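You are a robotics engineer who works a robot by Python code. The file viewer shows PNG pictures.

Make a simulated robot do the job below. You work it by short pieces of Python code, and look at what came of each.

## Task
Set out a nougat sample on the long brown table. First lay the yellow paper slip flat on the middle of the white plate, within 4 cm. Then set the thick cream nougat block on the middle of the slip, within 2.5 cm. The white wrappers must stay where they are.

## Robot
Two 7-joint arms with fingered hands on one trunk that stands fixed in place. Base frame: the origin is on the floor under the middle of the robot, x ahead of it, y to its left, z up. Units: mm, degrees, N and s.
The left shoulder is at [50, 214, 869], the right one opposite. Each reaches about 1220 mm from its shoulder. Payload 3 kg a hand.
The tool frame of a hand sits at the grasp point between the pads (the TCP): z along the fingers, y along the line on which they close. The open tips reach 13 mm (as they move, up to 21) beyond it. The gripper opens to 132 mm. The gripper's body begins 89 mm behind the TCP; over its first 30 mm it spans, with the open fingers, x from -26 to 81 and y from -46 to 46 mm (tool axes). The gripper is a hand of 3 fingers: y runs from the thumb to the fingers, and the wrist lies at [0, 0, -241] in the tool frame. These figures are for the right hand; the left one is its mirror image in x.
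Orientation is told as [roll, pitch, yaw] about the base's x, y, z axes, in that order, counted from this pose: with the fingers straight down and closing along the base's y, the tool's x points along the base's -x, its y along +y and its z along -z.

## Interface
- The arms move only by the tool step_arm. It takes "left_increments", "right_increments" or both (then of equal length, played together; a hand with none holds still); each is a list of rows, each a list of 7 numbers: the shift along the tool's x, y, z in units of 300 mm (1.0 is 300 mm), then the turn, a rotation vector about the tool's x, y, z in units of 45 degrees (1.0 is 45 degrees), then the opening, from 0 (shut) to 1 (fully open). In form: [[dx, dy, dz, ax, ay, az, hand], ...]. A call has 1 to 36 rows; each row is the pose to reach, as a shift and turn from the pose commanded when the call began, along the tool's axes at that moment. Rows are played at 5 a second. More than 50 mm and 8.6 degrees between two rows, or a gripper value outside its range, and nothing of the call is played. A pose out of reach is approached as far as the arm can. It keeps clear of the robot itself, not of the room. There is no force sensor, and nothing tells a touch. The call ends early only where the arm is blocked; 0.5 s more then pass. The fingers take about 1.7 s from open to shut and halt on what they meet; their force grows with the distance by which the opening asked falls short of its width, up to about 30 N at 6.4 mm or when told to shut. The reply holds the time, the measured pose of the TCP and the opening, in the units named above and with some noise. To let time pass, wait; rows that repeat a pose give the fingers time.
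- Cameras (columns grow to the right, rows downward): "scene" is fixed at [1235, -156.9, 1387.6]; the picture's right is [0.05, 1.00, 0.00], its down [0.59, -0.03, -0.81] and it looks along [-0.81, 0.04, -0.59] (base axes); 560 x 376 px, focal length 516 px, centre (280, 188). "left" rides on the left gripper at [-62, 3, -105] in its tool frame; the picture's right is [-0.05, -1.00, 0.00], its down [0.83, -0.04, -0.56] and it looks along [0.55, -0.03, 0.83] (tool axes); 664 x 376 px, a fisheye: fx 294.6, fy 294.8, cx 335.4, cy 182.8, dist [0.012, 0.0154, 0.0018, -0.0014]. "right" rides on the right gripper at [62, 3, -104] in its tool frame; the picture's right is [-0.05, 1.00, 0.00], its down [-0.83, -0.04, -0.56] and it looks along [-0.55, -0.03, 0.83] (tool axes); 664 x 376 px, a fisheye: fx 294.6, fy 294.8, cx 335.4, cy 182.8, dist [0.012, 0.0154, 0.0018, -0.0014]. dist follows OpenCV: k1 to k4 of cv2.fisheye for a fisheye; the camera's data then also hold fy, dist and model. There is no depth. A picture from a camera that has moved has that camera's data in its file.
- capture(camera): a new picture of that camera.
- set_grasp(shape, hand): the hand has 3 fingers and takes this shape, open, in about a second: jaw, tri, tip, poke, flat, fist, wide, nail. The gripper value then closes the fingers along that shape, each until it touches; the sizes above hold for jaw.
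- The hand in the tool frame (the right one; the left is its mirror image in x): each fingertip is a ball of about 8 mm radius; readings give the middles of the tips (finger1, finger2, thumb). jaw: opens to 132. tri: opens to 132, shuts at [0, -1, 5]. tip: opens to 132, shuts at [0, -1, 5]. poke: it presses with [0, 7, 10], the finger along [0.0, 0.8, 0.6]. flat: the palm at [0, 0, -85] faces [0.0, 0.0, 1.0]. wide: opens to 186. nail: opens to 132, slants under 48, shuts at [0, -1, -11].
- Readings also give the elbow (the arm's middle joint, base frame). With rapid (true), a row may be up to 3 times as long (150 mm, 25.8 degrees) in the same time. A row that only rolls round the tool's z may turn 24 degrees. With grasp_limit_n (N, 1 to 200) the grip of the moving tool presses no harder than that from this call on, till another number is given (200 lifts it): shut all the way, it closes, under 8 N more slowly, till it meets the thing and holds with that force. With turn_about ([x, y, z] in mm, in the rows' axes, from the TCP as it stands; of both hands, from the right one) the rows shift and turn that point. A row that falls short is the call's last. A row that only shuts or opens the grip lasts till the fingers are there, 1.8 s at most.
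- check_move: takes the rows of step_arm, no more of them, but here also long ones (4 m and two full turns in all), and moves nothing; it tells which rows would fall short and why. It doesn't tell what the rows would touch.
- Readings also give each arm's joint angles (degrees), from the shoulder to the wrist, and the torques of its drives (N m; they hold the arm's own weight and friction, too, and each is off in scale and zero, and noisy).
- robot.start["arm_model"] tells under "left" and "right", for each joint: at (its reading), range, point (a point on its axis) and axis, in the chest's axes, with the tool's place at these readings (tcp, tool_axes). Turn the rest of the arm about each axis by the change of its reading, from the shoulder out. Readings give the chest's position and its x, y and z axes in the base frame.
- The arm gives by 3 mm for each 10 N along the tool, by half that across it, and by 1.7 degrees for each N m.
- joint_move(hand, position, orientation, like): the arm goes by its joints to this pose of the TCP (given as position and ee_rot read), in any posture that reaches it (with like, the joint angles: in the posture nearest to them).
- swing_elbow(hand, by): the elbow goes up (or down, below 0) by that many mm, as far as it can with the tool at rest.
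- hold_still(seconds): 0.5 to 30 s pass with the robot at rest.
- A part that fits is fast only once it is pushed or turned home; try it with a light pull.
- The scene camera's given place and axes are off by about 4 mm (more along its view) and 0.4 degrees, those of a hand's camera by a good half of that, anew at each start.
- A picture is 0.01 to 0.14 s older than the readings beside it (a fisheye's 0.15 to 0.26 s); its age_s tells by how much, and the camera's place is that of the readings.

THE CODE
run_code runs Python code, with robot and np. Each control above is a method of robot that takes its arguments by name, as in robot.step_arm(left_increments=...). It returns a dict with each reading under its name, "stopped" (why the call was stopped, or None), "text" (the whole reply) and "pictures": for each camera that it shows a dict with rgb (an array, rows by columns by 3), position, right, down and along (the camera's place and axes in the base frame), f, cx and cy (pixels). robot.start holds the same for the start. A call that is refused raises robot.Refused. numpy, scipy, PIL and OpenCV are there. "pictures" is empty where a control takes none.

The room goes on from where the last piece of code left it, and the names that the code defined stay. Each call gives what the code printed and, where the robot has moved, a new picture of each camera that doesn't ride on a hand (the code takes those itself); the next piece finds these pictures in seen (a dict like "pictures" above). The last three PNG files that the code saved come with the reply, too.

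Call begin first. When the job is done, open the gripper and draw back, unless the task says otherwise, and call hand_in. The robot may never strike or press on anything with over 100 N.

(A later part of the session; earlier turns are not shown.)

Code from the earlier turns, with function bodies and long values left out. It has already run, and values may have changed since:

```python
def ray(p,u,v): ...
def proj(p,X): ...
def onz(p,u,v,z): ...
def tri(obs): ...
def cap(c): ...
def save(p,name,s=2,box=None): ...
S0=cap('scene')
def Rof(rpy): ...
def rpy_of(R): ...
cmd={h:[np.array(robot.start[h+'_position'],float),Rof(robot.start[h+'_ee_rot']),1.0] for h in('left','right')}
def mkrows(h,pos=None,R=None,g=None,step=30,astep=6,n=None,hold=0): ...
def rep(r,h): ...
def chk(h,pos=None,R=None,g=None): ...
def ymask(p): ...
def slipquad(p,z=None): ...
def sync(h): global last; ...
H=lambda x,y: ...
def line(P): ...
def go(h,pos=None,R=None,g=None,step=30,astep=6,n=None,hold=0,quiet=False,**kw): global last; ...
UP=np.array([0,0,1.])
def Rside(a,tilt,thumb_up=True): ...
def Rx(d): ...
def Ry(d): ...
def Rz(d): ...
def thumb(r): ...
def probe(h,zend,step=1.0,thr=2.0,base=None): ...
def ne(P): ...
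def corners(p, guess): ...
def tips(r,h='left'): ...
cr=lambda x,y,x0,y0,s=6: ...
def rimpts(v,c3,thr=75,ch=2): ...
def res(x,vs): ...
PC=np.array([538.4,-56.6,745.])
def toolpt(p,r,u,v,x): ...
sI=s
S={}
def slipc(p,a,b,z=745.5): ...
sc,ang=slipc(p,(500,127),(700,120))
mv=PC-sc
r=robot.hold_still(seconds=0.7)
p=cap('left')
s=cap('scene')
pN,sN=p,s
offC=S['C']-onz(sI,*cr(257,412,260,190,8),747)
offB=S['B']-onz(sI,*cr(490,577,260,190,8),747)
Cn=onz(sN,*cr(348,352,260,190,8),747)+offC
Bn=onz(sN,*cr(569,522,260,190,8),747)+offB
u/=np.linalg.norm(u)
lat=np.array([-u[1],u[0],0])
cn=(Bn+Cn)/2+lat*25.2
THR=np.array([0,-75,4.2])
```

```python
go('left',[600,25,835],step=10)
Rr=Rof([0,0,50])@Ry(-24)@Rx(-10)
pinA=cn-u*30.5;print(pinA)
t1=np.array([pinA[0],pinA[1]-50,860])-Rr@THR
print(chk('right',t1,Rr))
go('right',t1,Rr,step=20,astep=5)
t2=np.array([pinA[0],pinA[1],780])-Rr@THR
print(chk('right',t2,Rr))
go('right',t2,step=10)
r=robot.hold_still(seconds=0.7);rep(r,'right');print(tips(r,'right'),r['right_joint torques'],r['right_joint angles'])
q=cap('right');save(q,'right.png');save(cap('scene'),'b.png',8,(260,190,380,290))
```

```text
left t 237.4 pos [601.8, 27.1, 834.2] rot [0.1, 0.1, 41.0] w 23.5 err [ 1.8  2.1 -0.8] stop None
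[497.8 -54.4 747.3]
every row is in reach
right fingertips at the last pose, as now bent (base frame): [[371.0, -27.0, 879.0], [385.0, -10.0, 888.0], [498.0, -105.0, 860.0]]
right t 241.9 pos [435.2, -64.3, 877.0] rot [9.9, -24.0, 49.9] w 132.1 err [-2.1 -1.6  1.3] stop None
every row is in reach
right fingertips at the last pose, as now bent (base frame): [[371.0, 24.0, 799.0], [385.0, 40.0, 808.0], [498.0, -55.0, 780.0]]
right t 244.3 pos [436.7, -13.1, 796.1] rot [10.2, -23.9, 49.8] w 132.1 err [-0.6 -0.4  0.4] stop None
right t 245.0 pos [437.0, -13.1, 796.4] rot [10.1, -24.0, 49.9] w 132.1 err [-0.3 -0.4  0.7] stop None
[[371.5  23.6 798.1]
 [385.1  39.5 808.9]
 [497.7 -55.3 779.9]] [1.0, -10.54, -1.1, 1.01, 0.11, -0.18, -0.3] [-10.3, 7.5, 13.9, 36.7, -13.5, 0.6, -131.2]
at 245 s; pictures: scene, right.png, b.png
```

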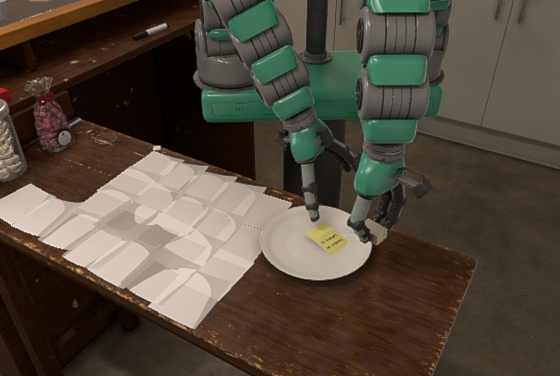

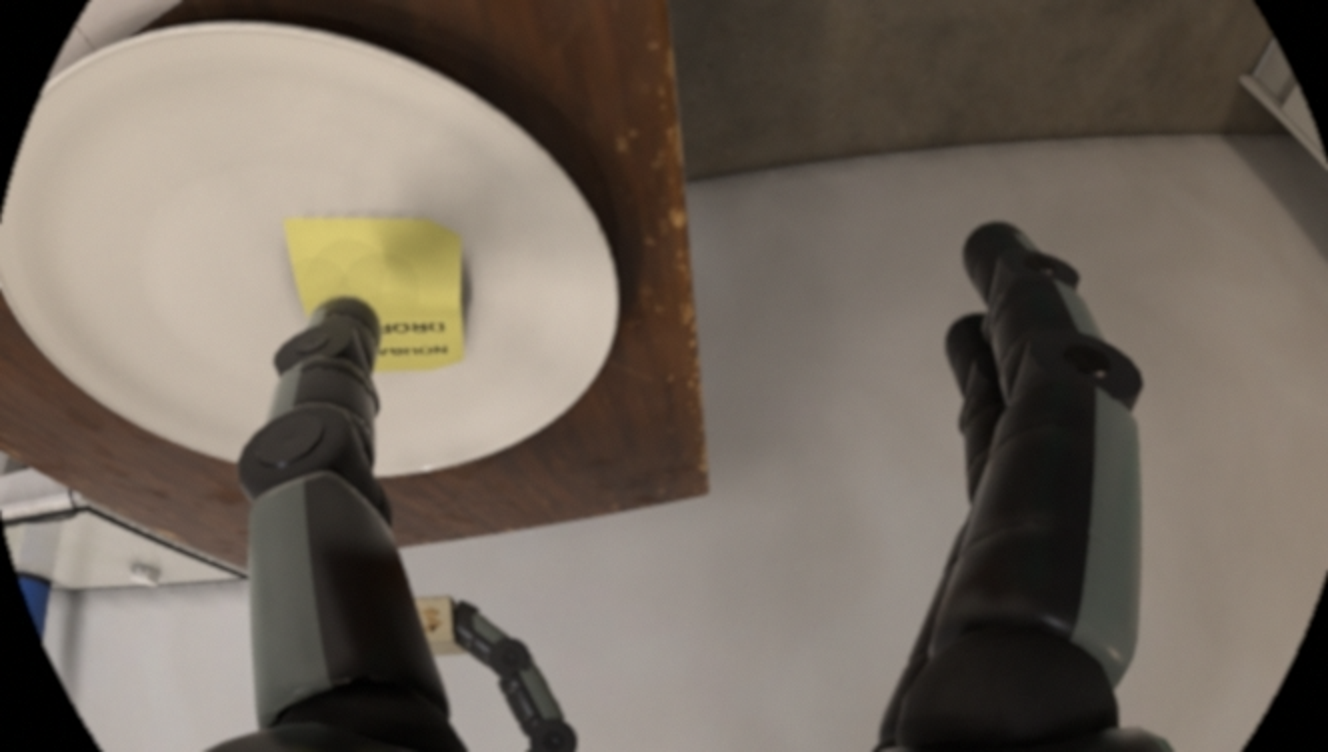

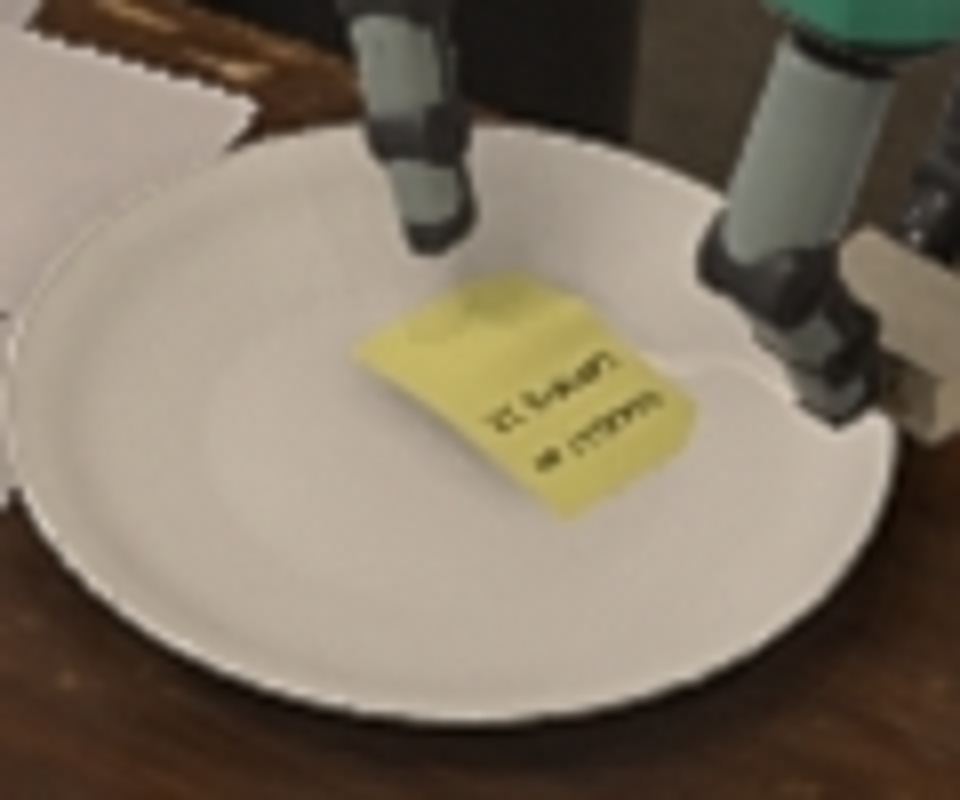

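```python
print(chk('right',cmd['right'][0]-UP*28))
print(onz(q,*H(285,218),746),onz(q,*H(400,218),746))
def thumb(r,h='right'): return tips(r,h)[2]
go('right',cmd['right'][0]-UP*21,step=3)
probe('right',cmd['right'][0][2]-8,step=1.0,thr=1.0)
q=cap('right');save(q,'right.png');save(cap('scene'),'b.png',8,(260,190,380,290))
```

```text
every row is in reach
right fingertips at the last pose, as now bent (base frame): [[371.0, 24.0, 771.0], [385.0, 40.0, 780.0], [498.0, -55.0, 752.0]]
[505.4 -78.7 746. ] [486.6 -52.  746. ]
right t 247.1 pos [439.0, -12.5, 775.3] rot [10.2, -24.0, 49.9] w 132.1 err [1.7 0.2 0.6] stop None
773.7 [439.1, -12.5, 775.4] 1.7 [10.1, -24.0, 49.9] 132.1 [499.8 -54.7 758.9] [-10.9, 1.65, -0.16]
772.7 [438.7, -12.5, 772.8] 0.1 [10.1, -24.0, 49.9] 132.1 [499.4 -54.7 756.3] [-10.91, 1.71, -0.27]
771.7 [439.5, -11.9, 772.4] 0.7 [10.1, -24.0, 49.9] 132.1 [500.2 -54.1 755.9] [-10.75, 2.14, -0.12]
770.7 [438.8, -12.6, 770.6] -0.1 [10.1, -24.0, 49.9] 130.4 [499.4 -54.2 754.7] [-9.99, 2.12, 0.03]
769.7 [438.8, -12.6, 770.7] 1.0 [10.0, -24.0, 49.9] 131.9 [499.4 -54.3 754.9] [-9.78, 1.82, -0.04]
touch
at 253 s; pictures: scene, right.png, b.png
```

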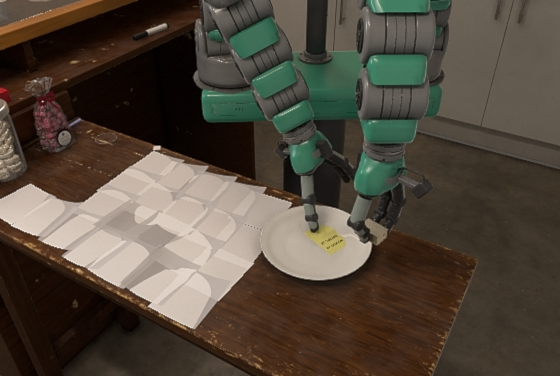

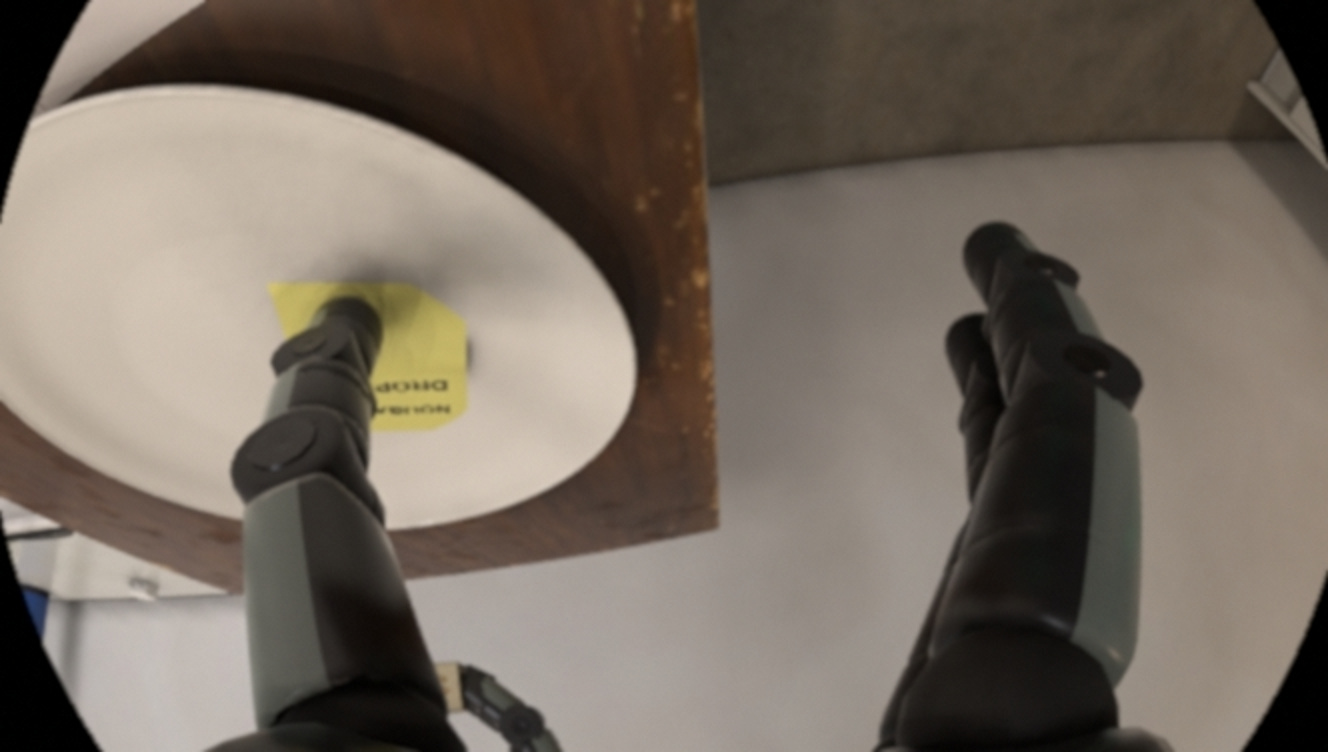

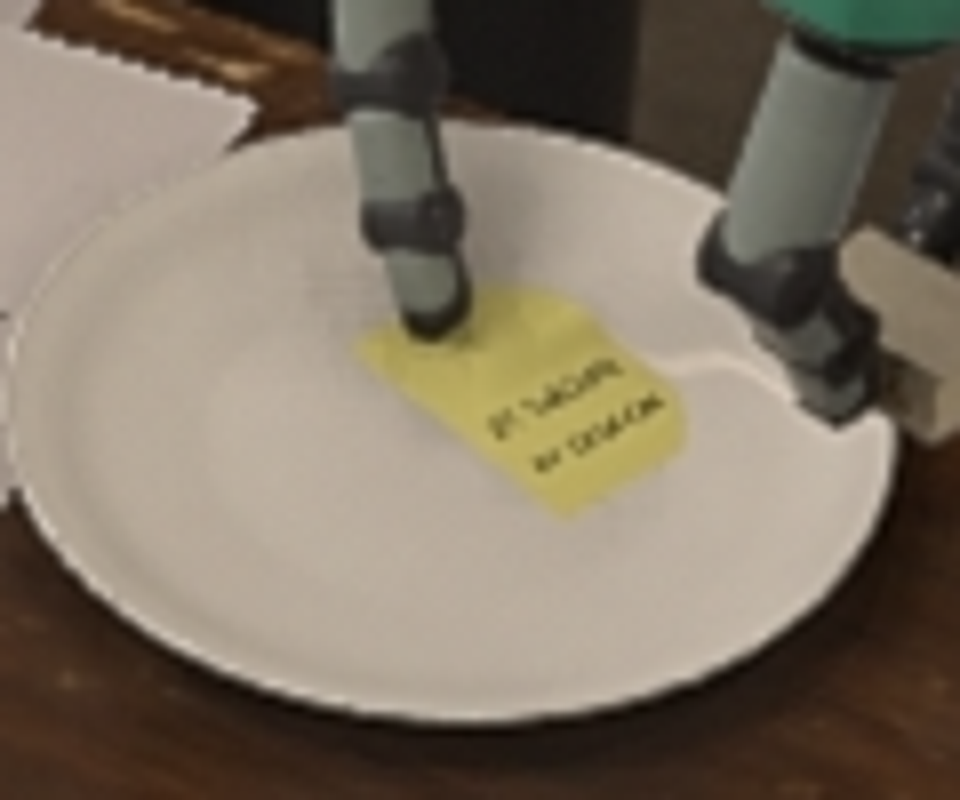

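```python
go('right',cmd['right'][0]+[8,-10.3,-0.8],step=2.5)
r=robot.hold_still(seconds=0.5);print(thumb(r),r['right_joint torques']);save(cap('scene'),'a.png',8,(260,190,380,290))
go('right',cmd['right'][0]+[7.5,-10.3,0],step=2.5)
r=robot.hold_still(seconds=0.5);print(thumb(r),r['right_joint torques'])
q=cap('right');save(q,'right.png');s=cap('scene');save(s,'b.png',8,(260,190,380,290))
```

```text
right t 254.2 pos [446.8, -24.0, 771.0] rot [9.5, -24.1, 50.2] w 131.9 err [ 1.5 -1.   2.1] stop None
[507.7 -65.6 755.7] [1.01, -6.94, -1.69, 3.19, 0.18, 0.85, -0.19]
right t 256.3 pos [453.6, -35.6, 770.1] rot [9.6, -24.1, 50.2] w 131.9 err [ 0.8 -2.3  1.2] stop None
[515.3 -77.8 755. ] [1.22, -6.91, -2.35, 2.61, 0.27, 1.13, -0.15]
at 257 s; pictures: scene, a.png, right.png, b.png
```

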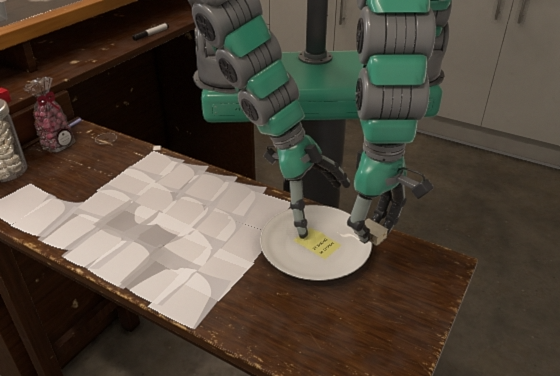

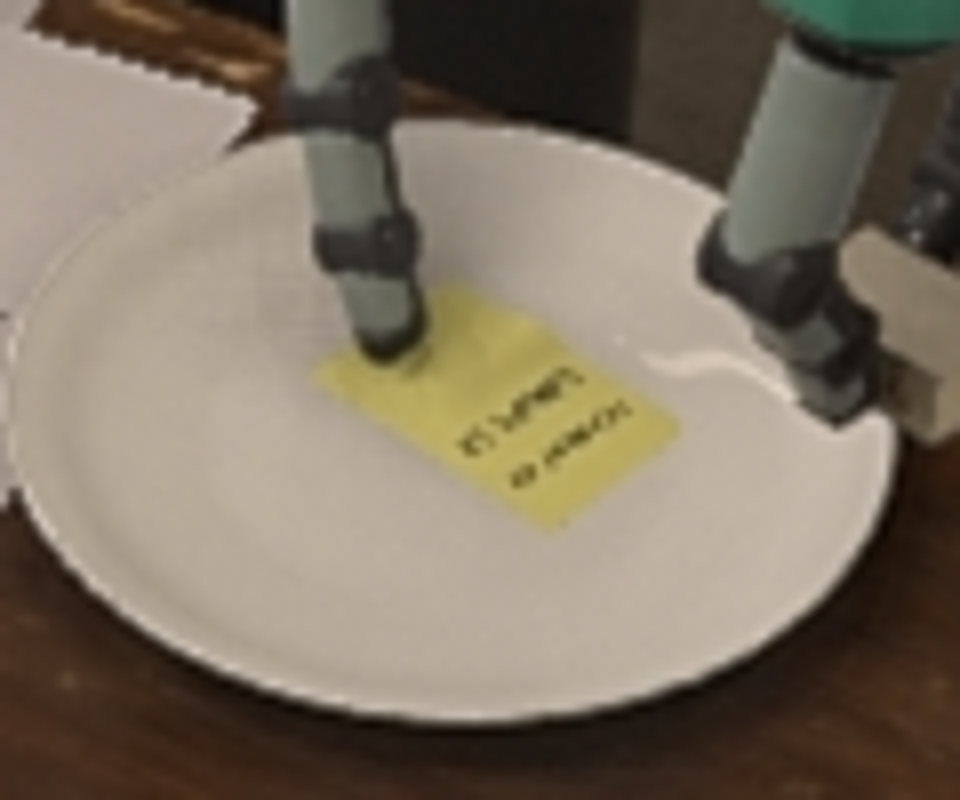

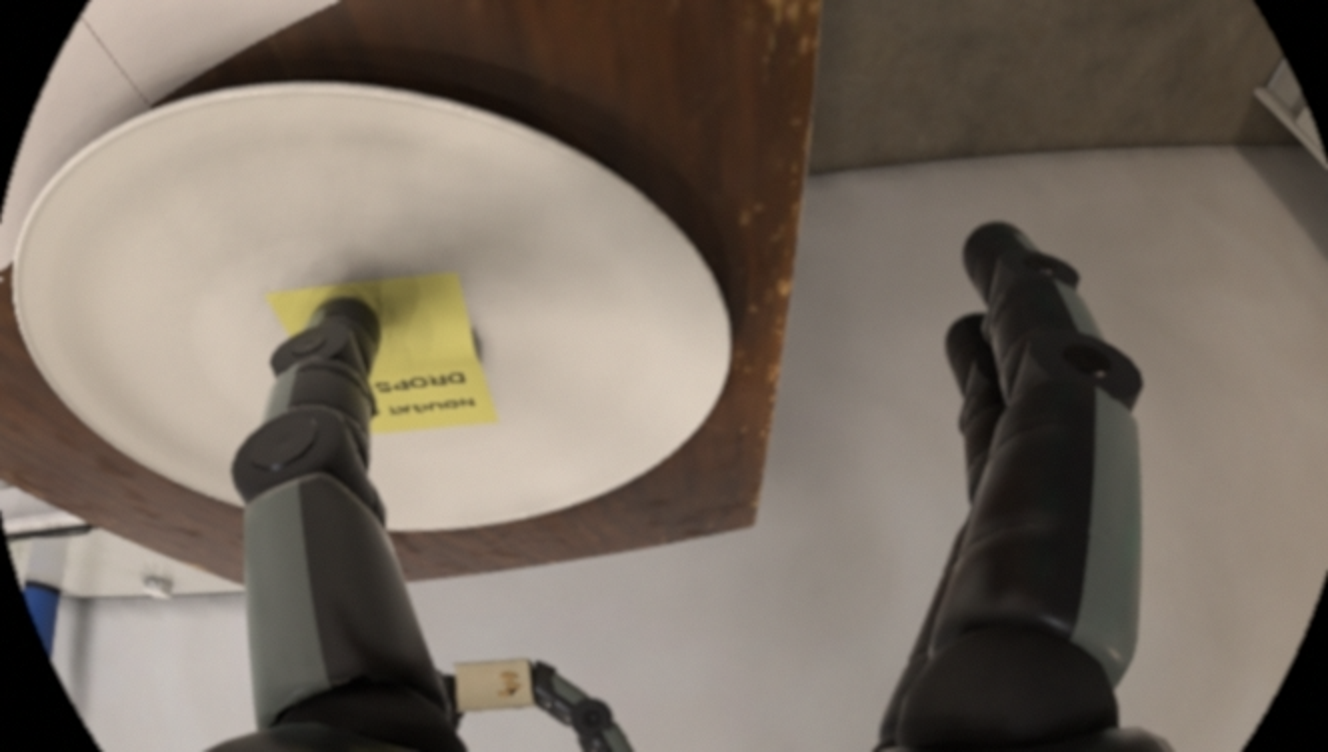

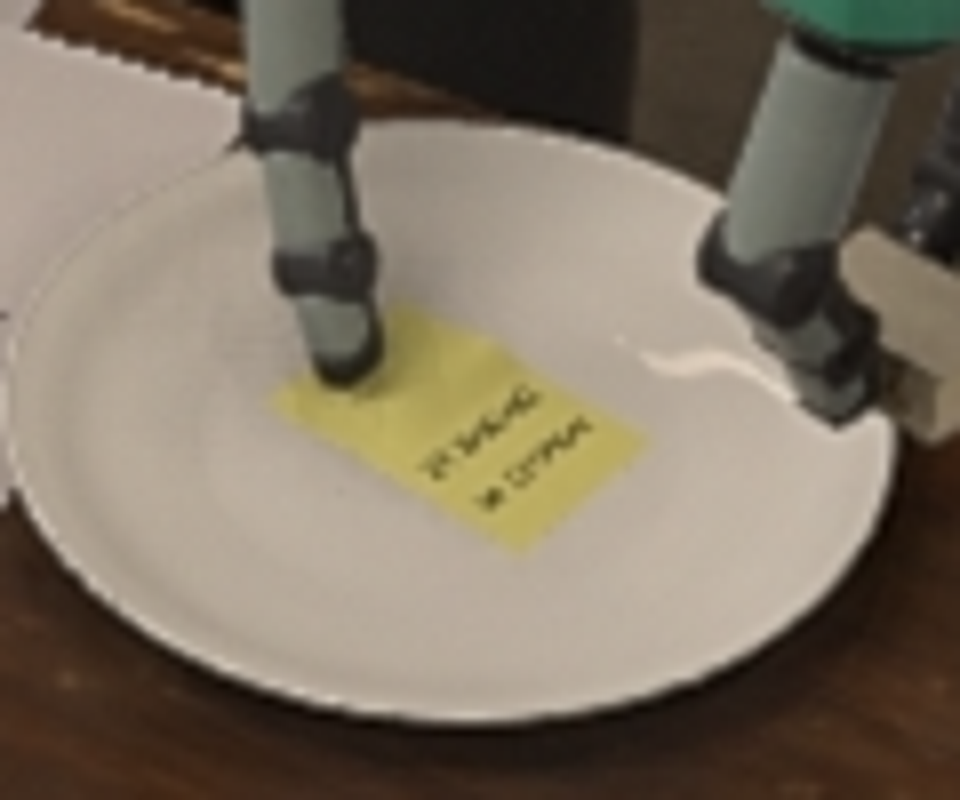

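```python
rR=r
Cn=onz(s,*cr(268,400,260,190,8),747)+offC;Bn=onz(s,*cr(521,555,260,190,8),747)+offB
u=(Bn-Cn);u[2]=0;u/=np.linalg.norm(u);lat=np.array([-u[1],u[0],0])
cn=(Bn+Cn)/2+lat*25.2;ang=np.degrees(np.arctan2(u[1],u[0]));print(cn,cn-PC,ang,(thumb(r)-cn)@u,(thumb(r)-cn)@lat)
# the small side box on the hands, from two scene views (mirror symmetric)
A_=np.zeros((3,3));b_=np.zeros(3)
for (pos,rpy,uv,m) in (([718.9,-112.6,764.3],[-0.1,0,-111.8],cr(470,150,200,230,4),1),([670.5,-409.9,986.8],[0,-0.1,-36.2],cr(55,460,0,40,6),-1),([519.3,-75.5,766.3],[14,0.1,-31.8],(279,185),-1)):
    o,dd=ray(S0,*uv);R=Rof(rpy);o=R.T@(o-pos)*[m,1,1];dd=R.T@dd*[m,1,1];M=np.eye(3)-np.outer(dd,dd);A_+=M;b_+=M@o
box=np.linalg.solve(A_,b_);print('box (left tool frame)',box)
Rf=Rof([0,0,ang]);tl=cn+u*4;tl[2]=762
RR=Rof(r['right_ee_rot']);pr=np.array(r['right_position'])
toL=lambda X:Rf.T@(X-tl)
for nm,t in (('box',box*[-1,1,1]),('body corner',[-26,-46,-89]),('body corner2',[-28,-46,-138]),('wrist ring',[-35,0,-170]),('wrist',[0,0,-241]),('PIP',[-11,-72,-45])):
    print(nm,'in left tool frame',toL(pr+RR@np.array(t)))
print(chk('left',tl+UP*30,Rf));print(chk('left',tl,Rf))
```

```text
[532.5 -54.1 747.3] [-5.9  2.5  2.3] 44.50479434219379 -28.950848221037273 -4.80004057436675
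box (left tool frame) [  35.7   -7.6 -116.9]
box in left tool frame [  58.6   40.3 -126.7]
body corner in left tool frame [ 50.3   7.7 -91.8]
body corner2 in left tool frame [  67.3   -2.2 -136.7]
wrist ring in left tool frame [  80.9   36.7 -175.4]
wrist in left tool frame [ 139.9   18.9 -225. ]
PIP in left tool frame [ 42.7  -9.9 -42.1]
every row is in reach
left fingertips at the last pose, as now bent (base frame): [[532.0, -28.0, 786.0], [515.0, -45.0, 786.0], [550.0, -64.0, 787.0]]
every row is in reach
left fingertips at the last pose, as now bent (base frame): [[532.0, -28.0, 756.0], [515.0, -45.0, 756.0], [550.0, -64.0, 757.0]]
at 257 s; pictures: scene
```

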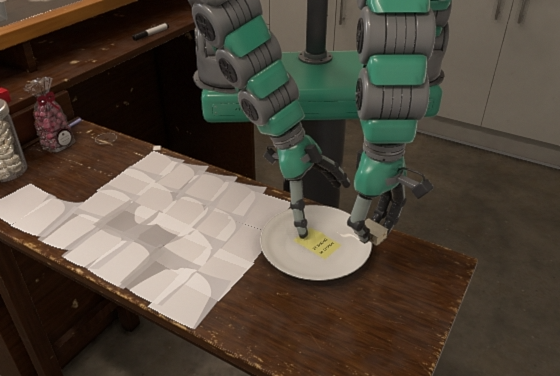

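```python
tipc=cmd['right'][0]+cmd['right'][1]@THR
Rr2=Rof([0,0,50])@Ry(-28)@Rx(-10)
go('right',tipc+[3.5,-2,0.3]-Rr2@THR,Rr2,n=5)
r=robot.hold_still(seconds=0.5);print(thumb(r),r['right_joint torques'])
cn2=cn+[3.5,-2,0];tl=cn2+u*4-np.array([1,1.5,0]);tl[2]=800
print(chk('left',tl,Rf))
go('left',tl,Rf,step=8)
go('left',tl-UP*22,step=4)
r=robot.hold_still(seconds=0.7);rep(r,'left');print(thumb(r),r['right_joint torques'],r['left_joint torques'])
p=cap('left');save(p,'left.png');q=cap('right');save(q,'right.png');s=cap('scene');save(s,'b.png',5,(230,110,400,290));pO,rO=p,r
```

```text
right t 259.7 pos [457.9, -35.1, 768.3] rot [9.8, -27.7, 50.5] w 131.9 err [ 2.3  1.  -0.4] stop None
[520.7 -76.1 753.4] [0.66, -7.33, -1.41, 2.96, 0.11, 0.15, -0.23]
every row is in reach
left fingertips at the last pose, as now bent (base frame): [[535.0, -32.0, 794.0], [517.0, -49.0, 794.0], [553.0, -67.0, 795.0]]
left t 263.5 pos [539.5, -54.1, 798.2] rot [0.3, 0.1, 44.6] w 23.5 err [ 1.6  0.7 -1.8] stop None
left t 265.2 pos [539.3, -53.4, 778.3] rot [0.3, 0.1, 44.6] w 23.5 err [1.4 1.4 0.3] stop None
left t 265.9 pos [539.2, -53.6, 778.1] rot [0.3, 0.1, 44.6] w 23.5 err [1.3 1.2 0.1] stop None
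[520.1 -74.9 754.5] [0.24, -5.65, -1.6, 4.67, 0.12, 0.89, -0.17] [-0.09, -16.78, 4.52, -3.1, -0.05, -0.13, 0.11]
at 266 s; pictures: scene, left.png, right.png, b.png
```

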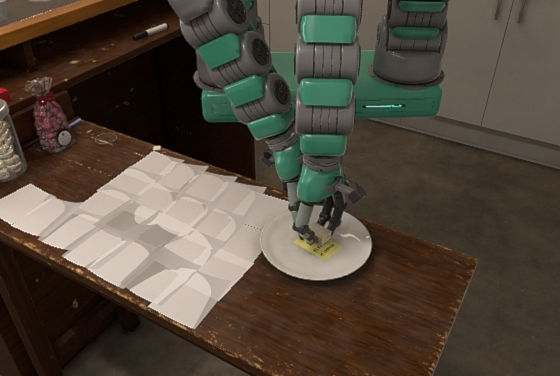

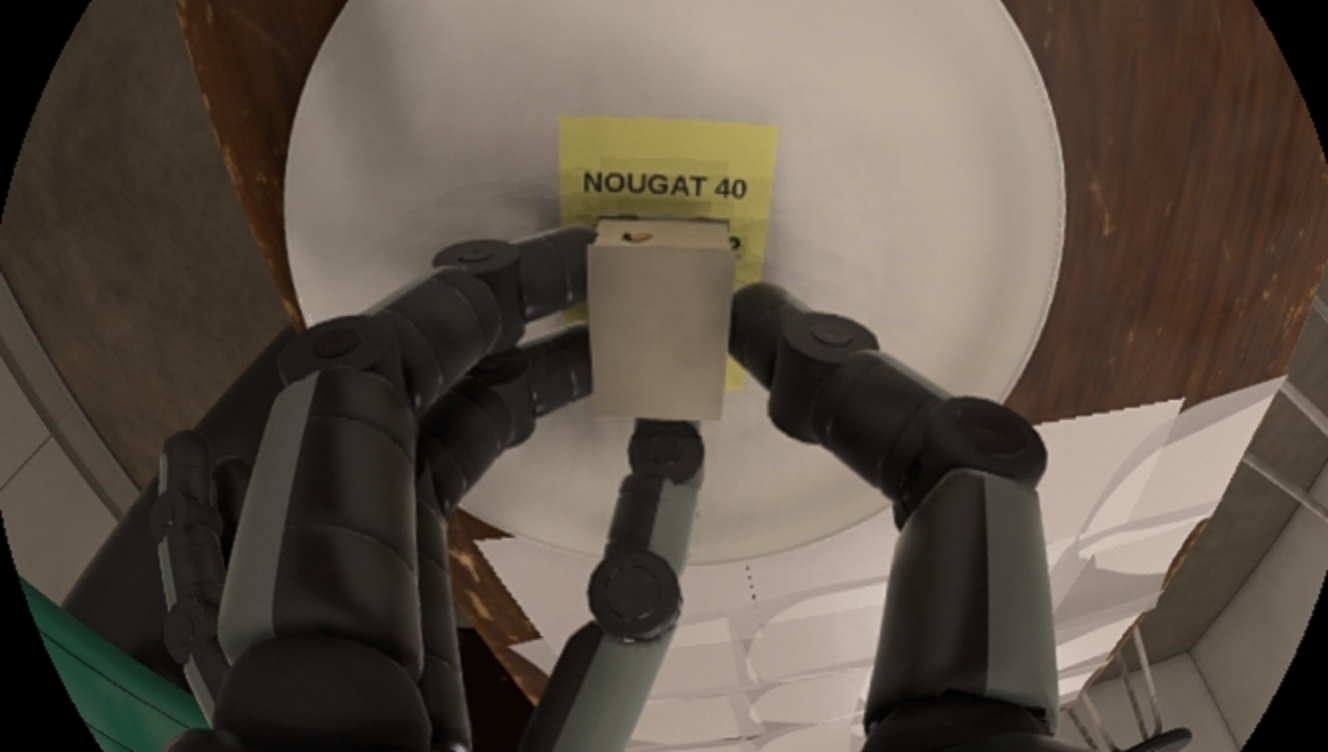

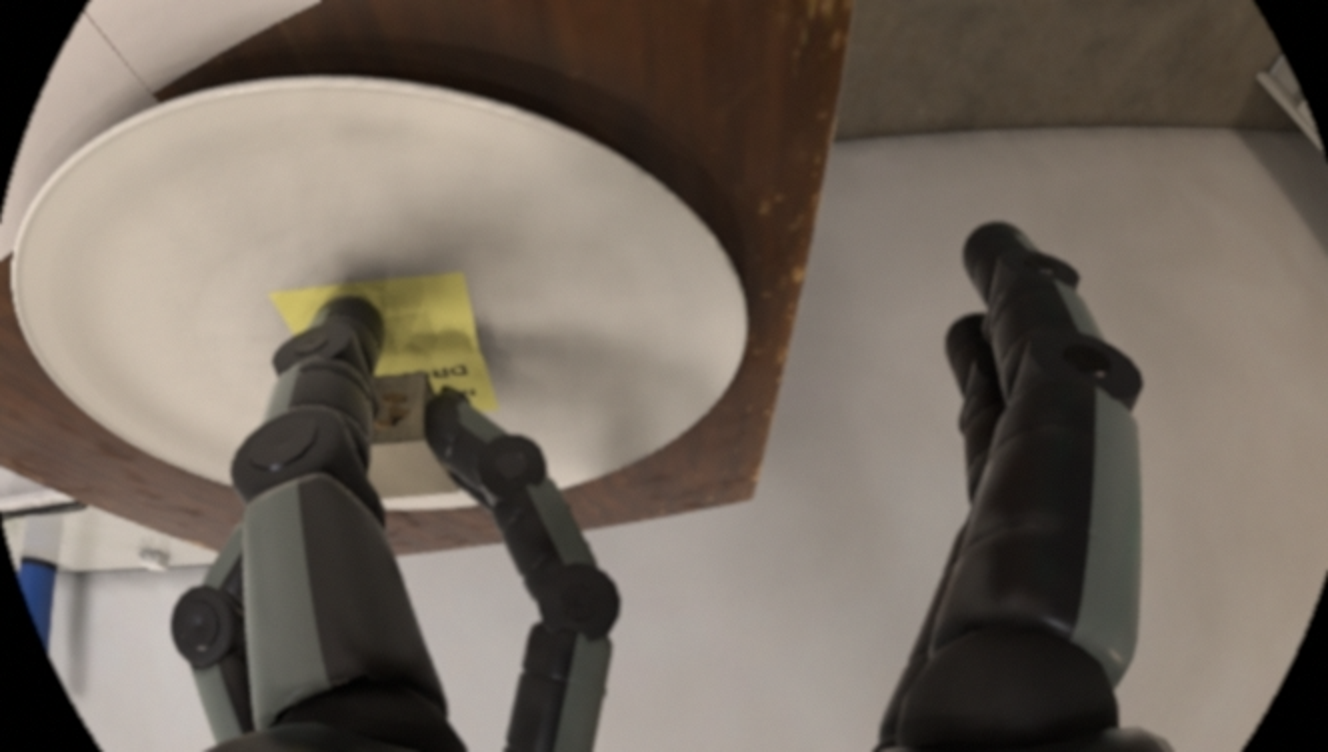

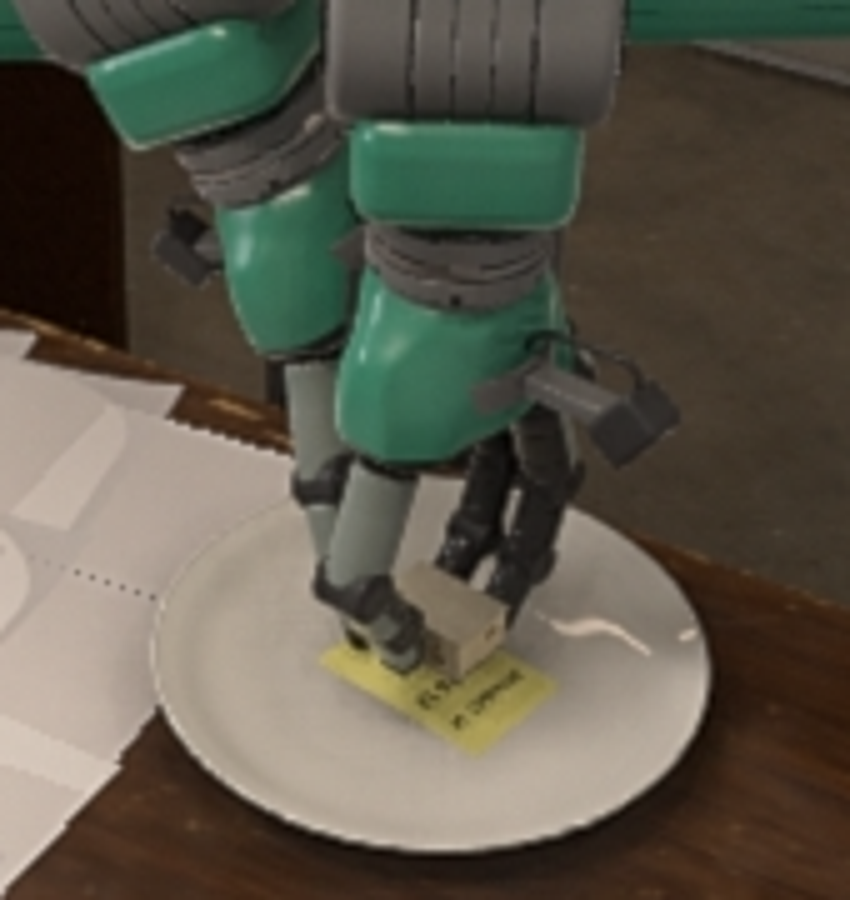

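```python
top=756.5+(rO['left_position'][2]-755.5)
Bt=np.array([onz(pO,*H(a,b),top) for a,b in [(588,244),(736,251),(721,419),(595,415)]]);bc=Bt.mean(0)
sc,an=slipc(pO,(560,115),(778,127));print('block',bc,'slip',sc,an,'thumb along',(thumb(rO)-bc)@u,'block-slip',(bc-sc)@u,(bc-sc)@lat)
off=u*(33.5+(thumb(rO)-bc)@u)-lat*((bc-sc)@lat);print(off)
assert np.linalg.norm(off)<7
go('right',cmd['right'][0]+UP*0.8,n=1)
go('left',cmd['left'][0]+off-UP*6,step=2)
z0=cmd['left'][0].copy();z0[2]=762.0
go('left',z0,step=2.5)
r=robot.hold_still(seconds=0.5);rep(r,'left');print(thumb(r),r['right_joint torques'],r['left_joint torques'])
p=cap('left');save(p,'left.png');q=cap('right');save(q,'right.png');s=cap('scene');save(s,'b.png',8,(260,190,380,290))
```

```text
block [538.4 -51.9 779.1] slip [538.3 -51.  745.5] 44.36778307582256 thumb along -29.108583371449523 block-slip -0.6393775254744705 -0.6752022103300694
[2.7 3.6 0. ]
right t 266.5 pos [457.5, -37.4, 770.4] rot [10.1, -27.7, 50.4] w 131.1 err [ 1.9 -1.3  0.9] stop None
left t 267.5 pos [541.0, -50.6, 770.2] rot [0.3, 0.1, 44.6] w 23.5 err [ 0.4  0.6 -1.8] stop None
left t 268.6 pos [542.0, -50.4, 760.0] rot [0.3, 0.1, 44.6] w 23.5 err [ 1.4  0.8 -2. ] stop None
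left t 269.2 pos [542.1, -50.4, 760.0] rot [0.3, 0.1, 44.6] w 23.7 err [ 1.5  0.8 -2. ] stop None
[518.7 -78.  755.8] [1.09, -9.35, -1.13, 3.19, 0.03, 0.24, -0.26] [-0.16, -15.24, 4.77, -3.14, 0.04, -0.29, 0.09]
at 271 s; pictures: scene, left.png, right.png, b.png
```

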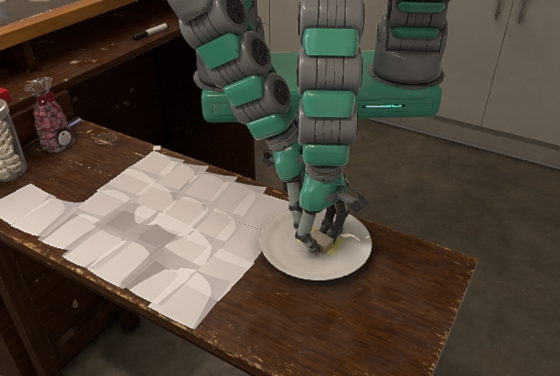

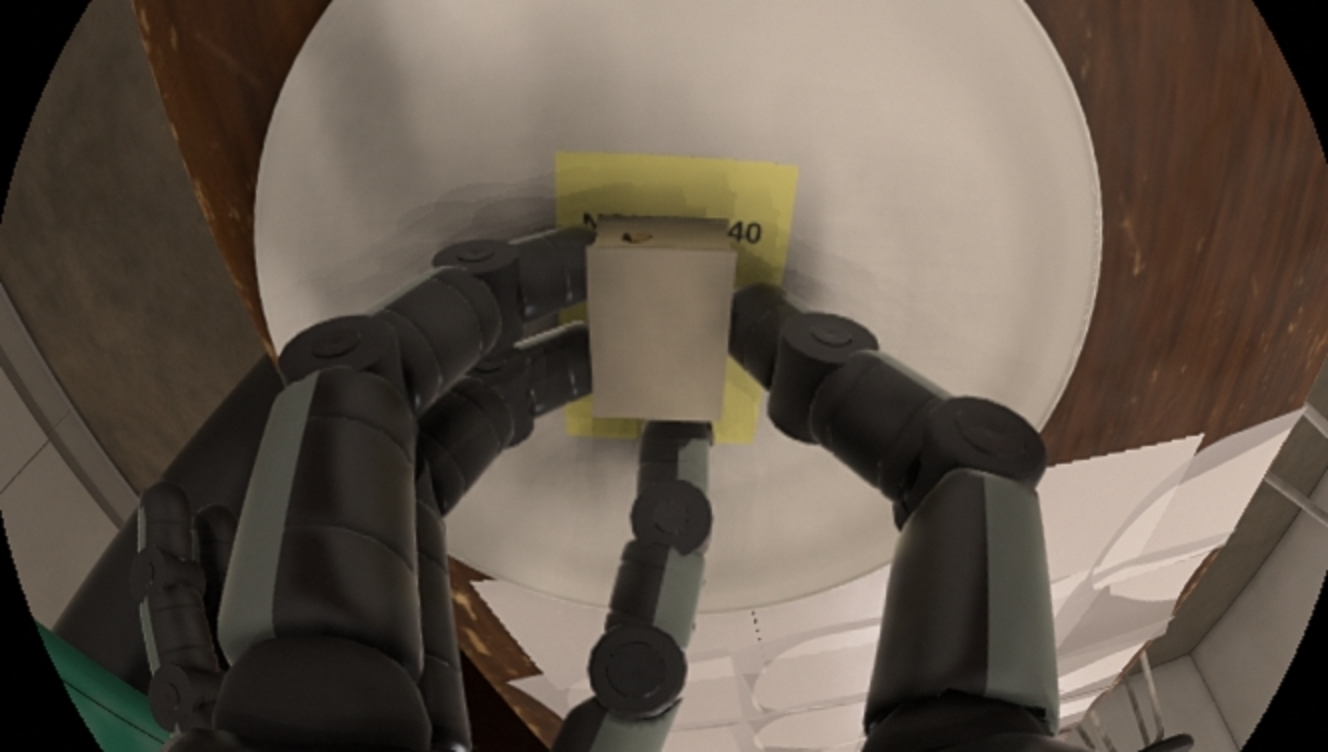

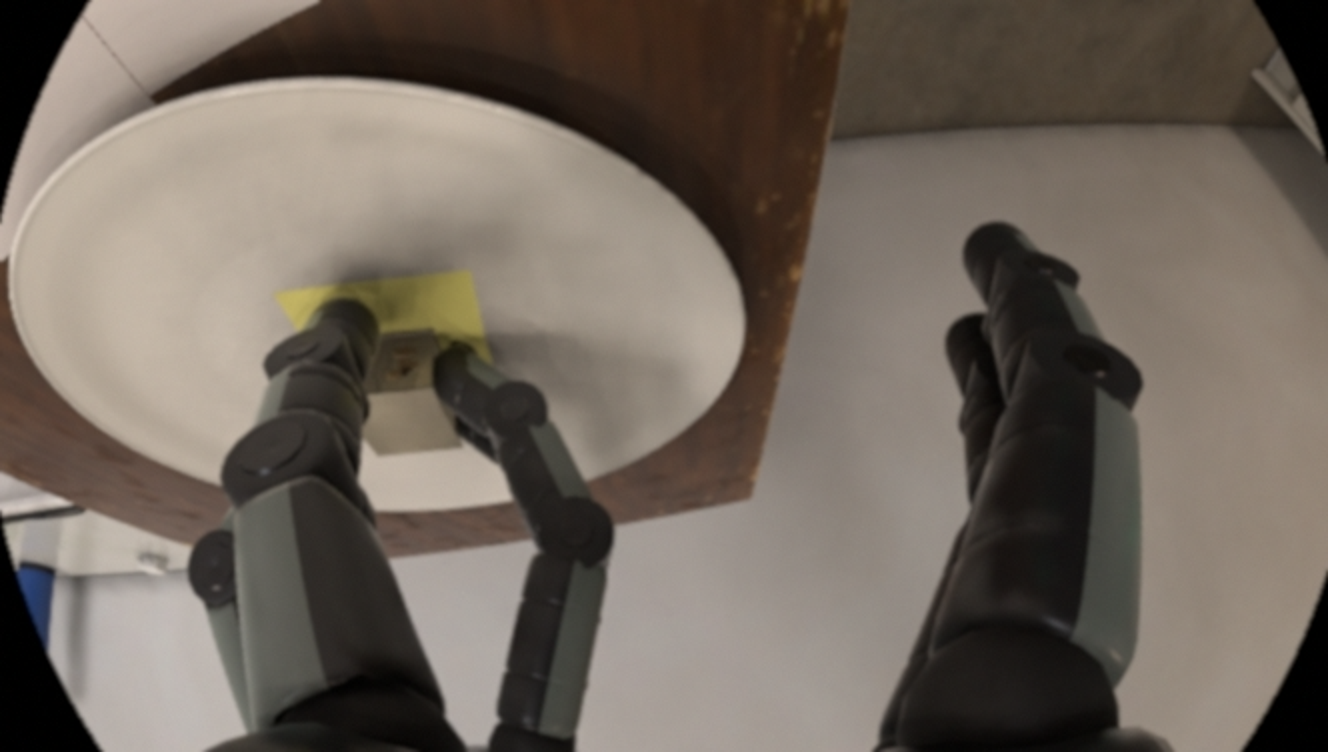

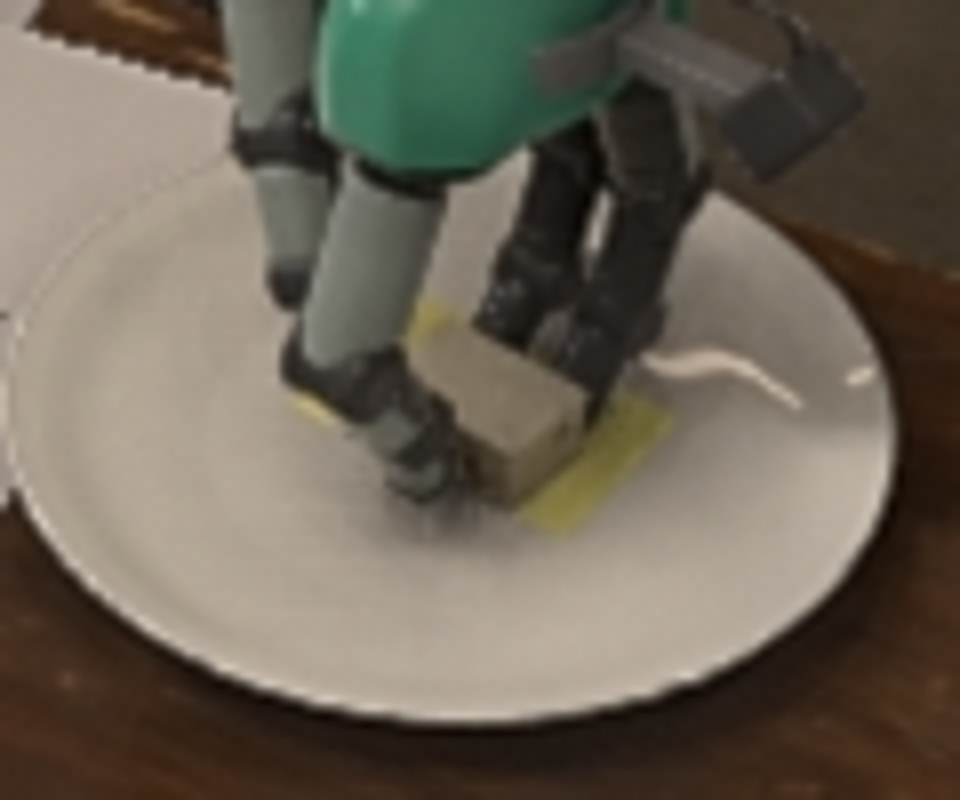

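```python
go('left',cmd['left'][0]+UP*0.7,g=0.31,n=1,hold=4)
r=robot.hold_still(seconds=0.5);rep(r,'left');save(cap('left'),'a.png')
go('left',cmd['left'][0]+UP*30,step=5)
go('left',cmd['left'][0]+UP*25+u*30,g=0.7,step=8)
r=robot.hold_still(seconds=0.7);rep(r,'left')
p=cap('left');save(p,'left.png');s=cap('scene');save(s,'b.png',8,(260,190,380,290))
```

```text
left t 273.3 pos [542.1, -50.4, 759.7] rot [0.3, 0.1, 44.6] w 43.2 err [ 1.5  0.8 -3. ] stop None
left t 273.8 pos [542.1, -50.4, 759.7] rot [0.3, 0.1, 44.6] w 43.2 err [ 1.5  0.8 -3. ] stop None
left t 275.4 pos [541.8, -49.6, 790.8] rot [0.3, 0.1, 44.8] w 43.2 err [ 1.2  1.6 -1.9] stop None
left t 276.8 pos [563.0, -28.1, 818.3] rot [0.3, 0.1, 44.6] w 85.2 err [1.1 2.1 0.6] stop None
left t 277.6 pos [562.8, -28.5, 818.3] rot [0.3, 0.1, 44.6] w 88.2 err [0.9 1.7 0.6] stop None
at 278 s; pictures: scene, a.png, left.png, b.png
```

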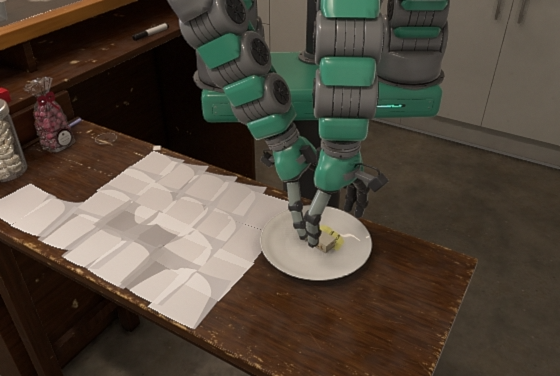

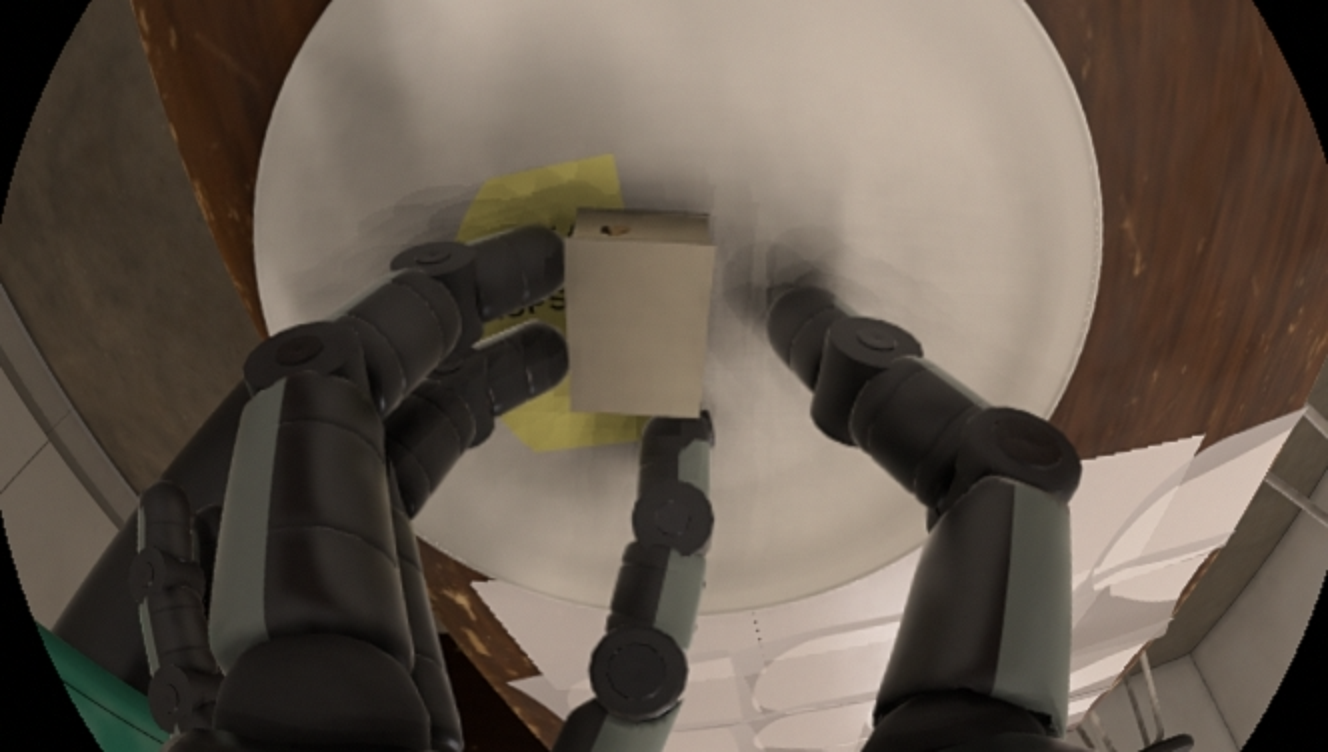

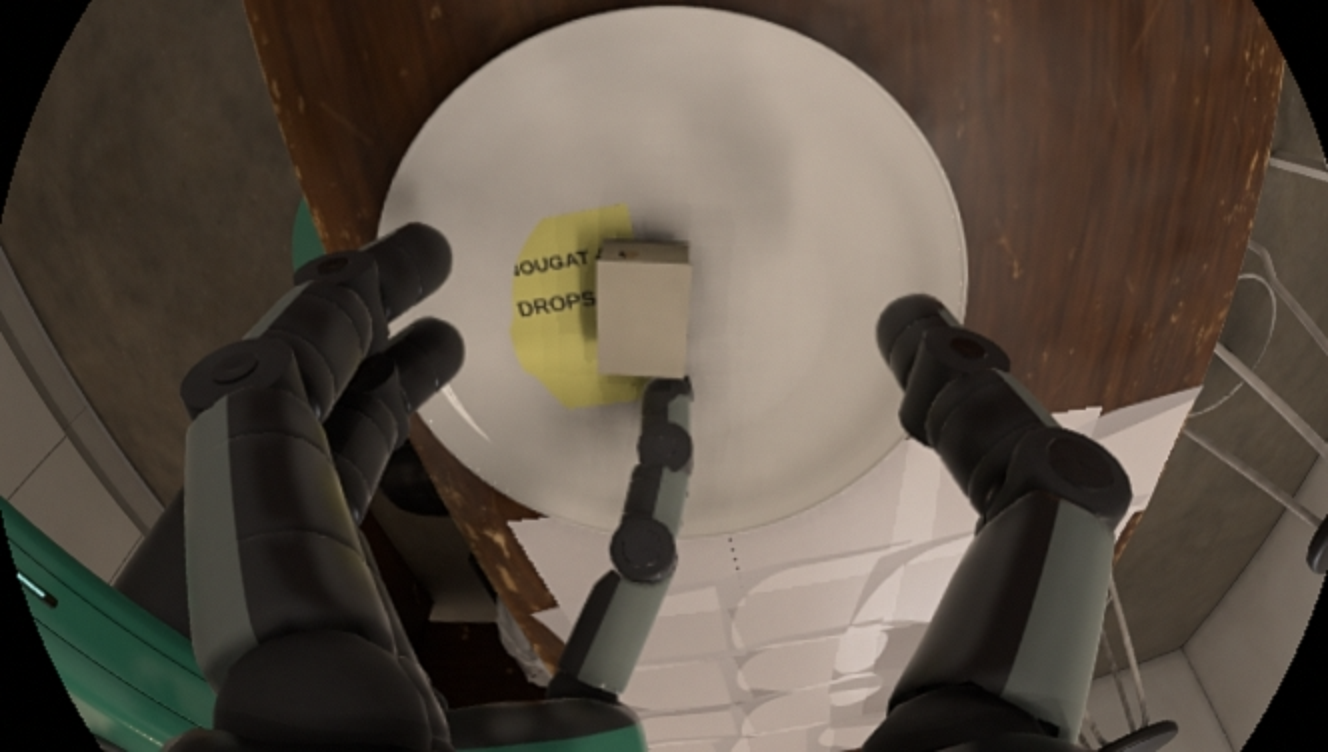

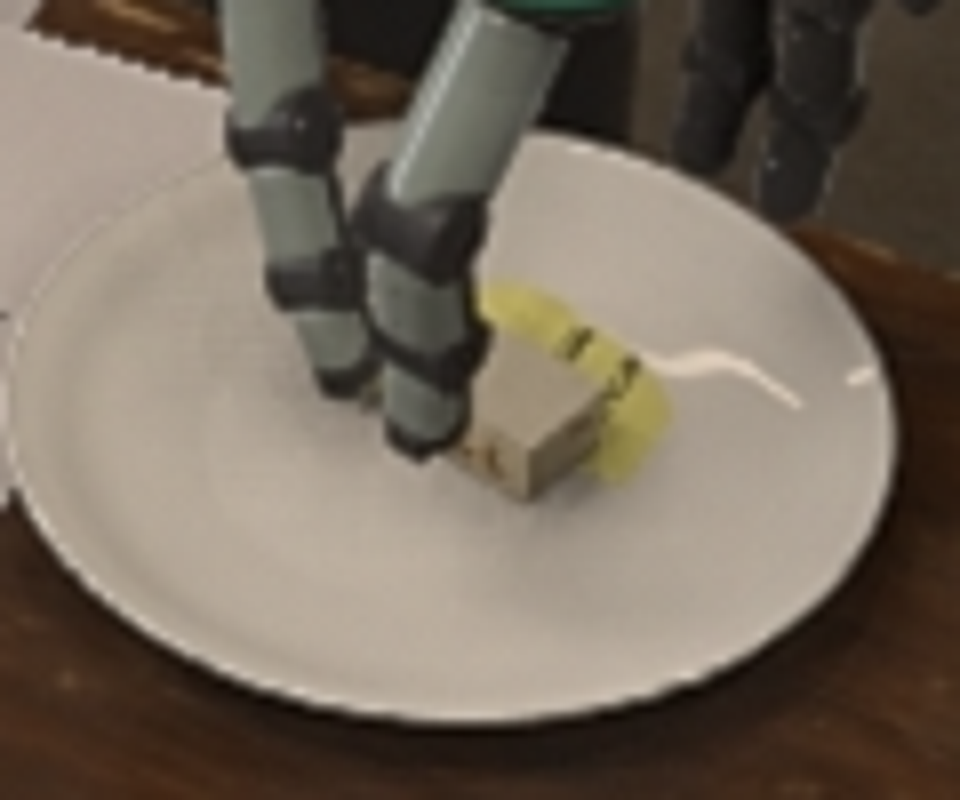

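```python
p1=cap('left');r=robot.hold_still(seconds=3);p2=cap('left')
print(thumb(r),r['right_joint torques'])
m1=ymask(p1)>30;m2=ymask(p2)>30
print(m1.sum(),m2.sum(),np.argwhere(m1).mean(0),np.argwhere(m2).mean(0))
save(p2,'left.png',6,(240,80,380,230));q=cap('right');save(q,'right.png',5,(100,100,320,260))
```

```text
[518.4 -77.4 755.4] [0.61, -8.25, -1.5, 3.9, 0.1, 0.69, -0.24]
4023 3931 [153.6 282.6] [153.5 282.3]
at 281 s; pictures: scene, left.png, right.png
```

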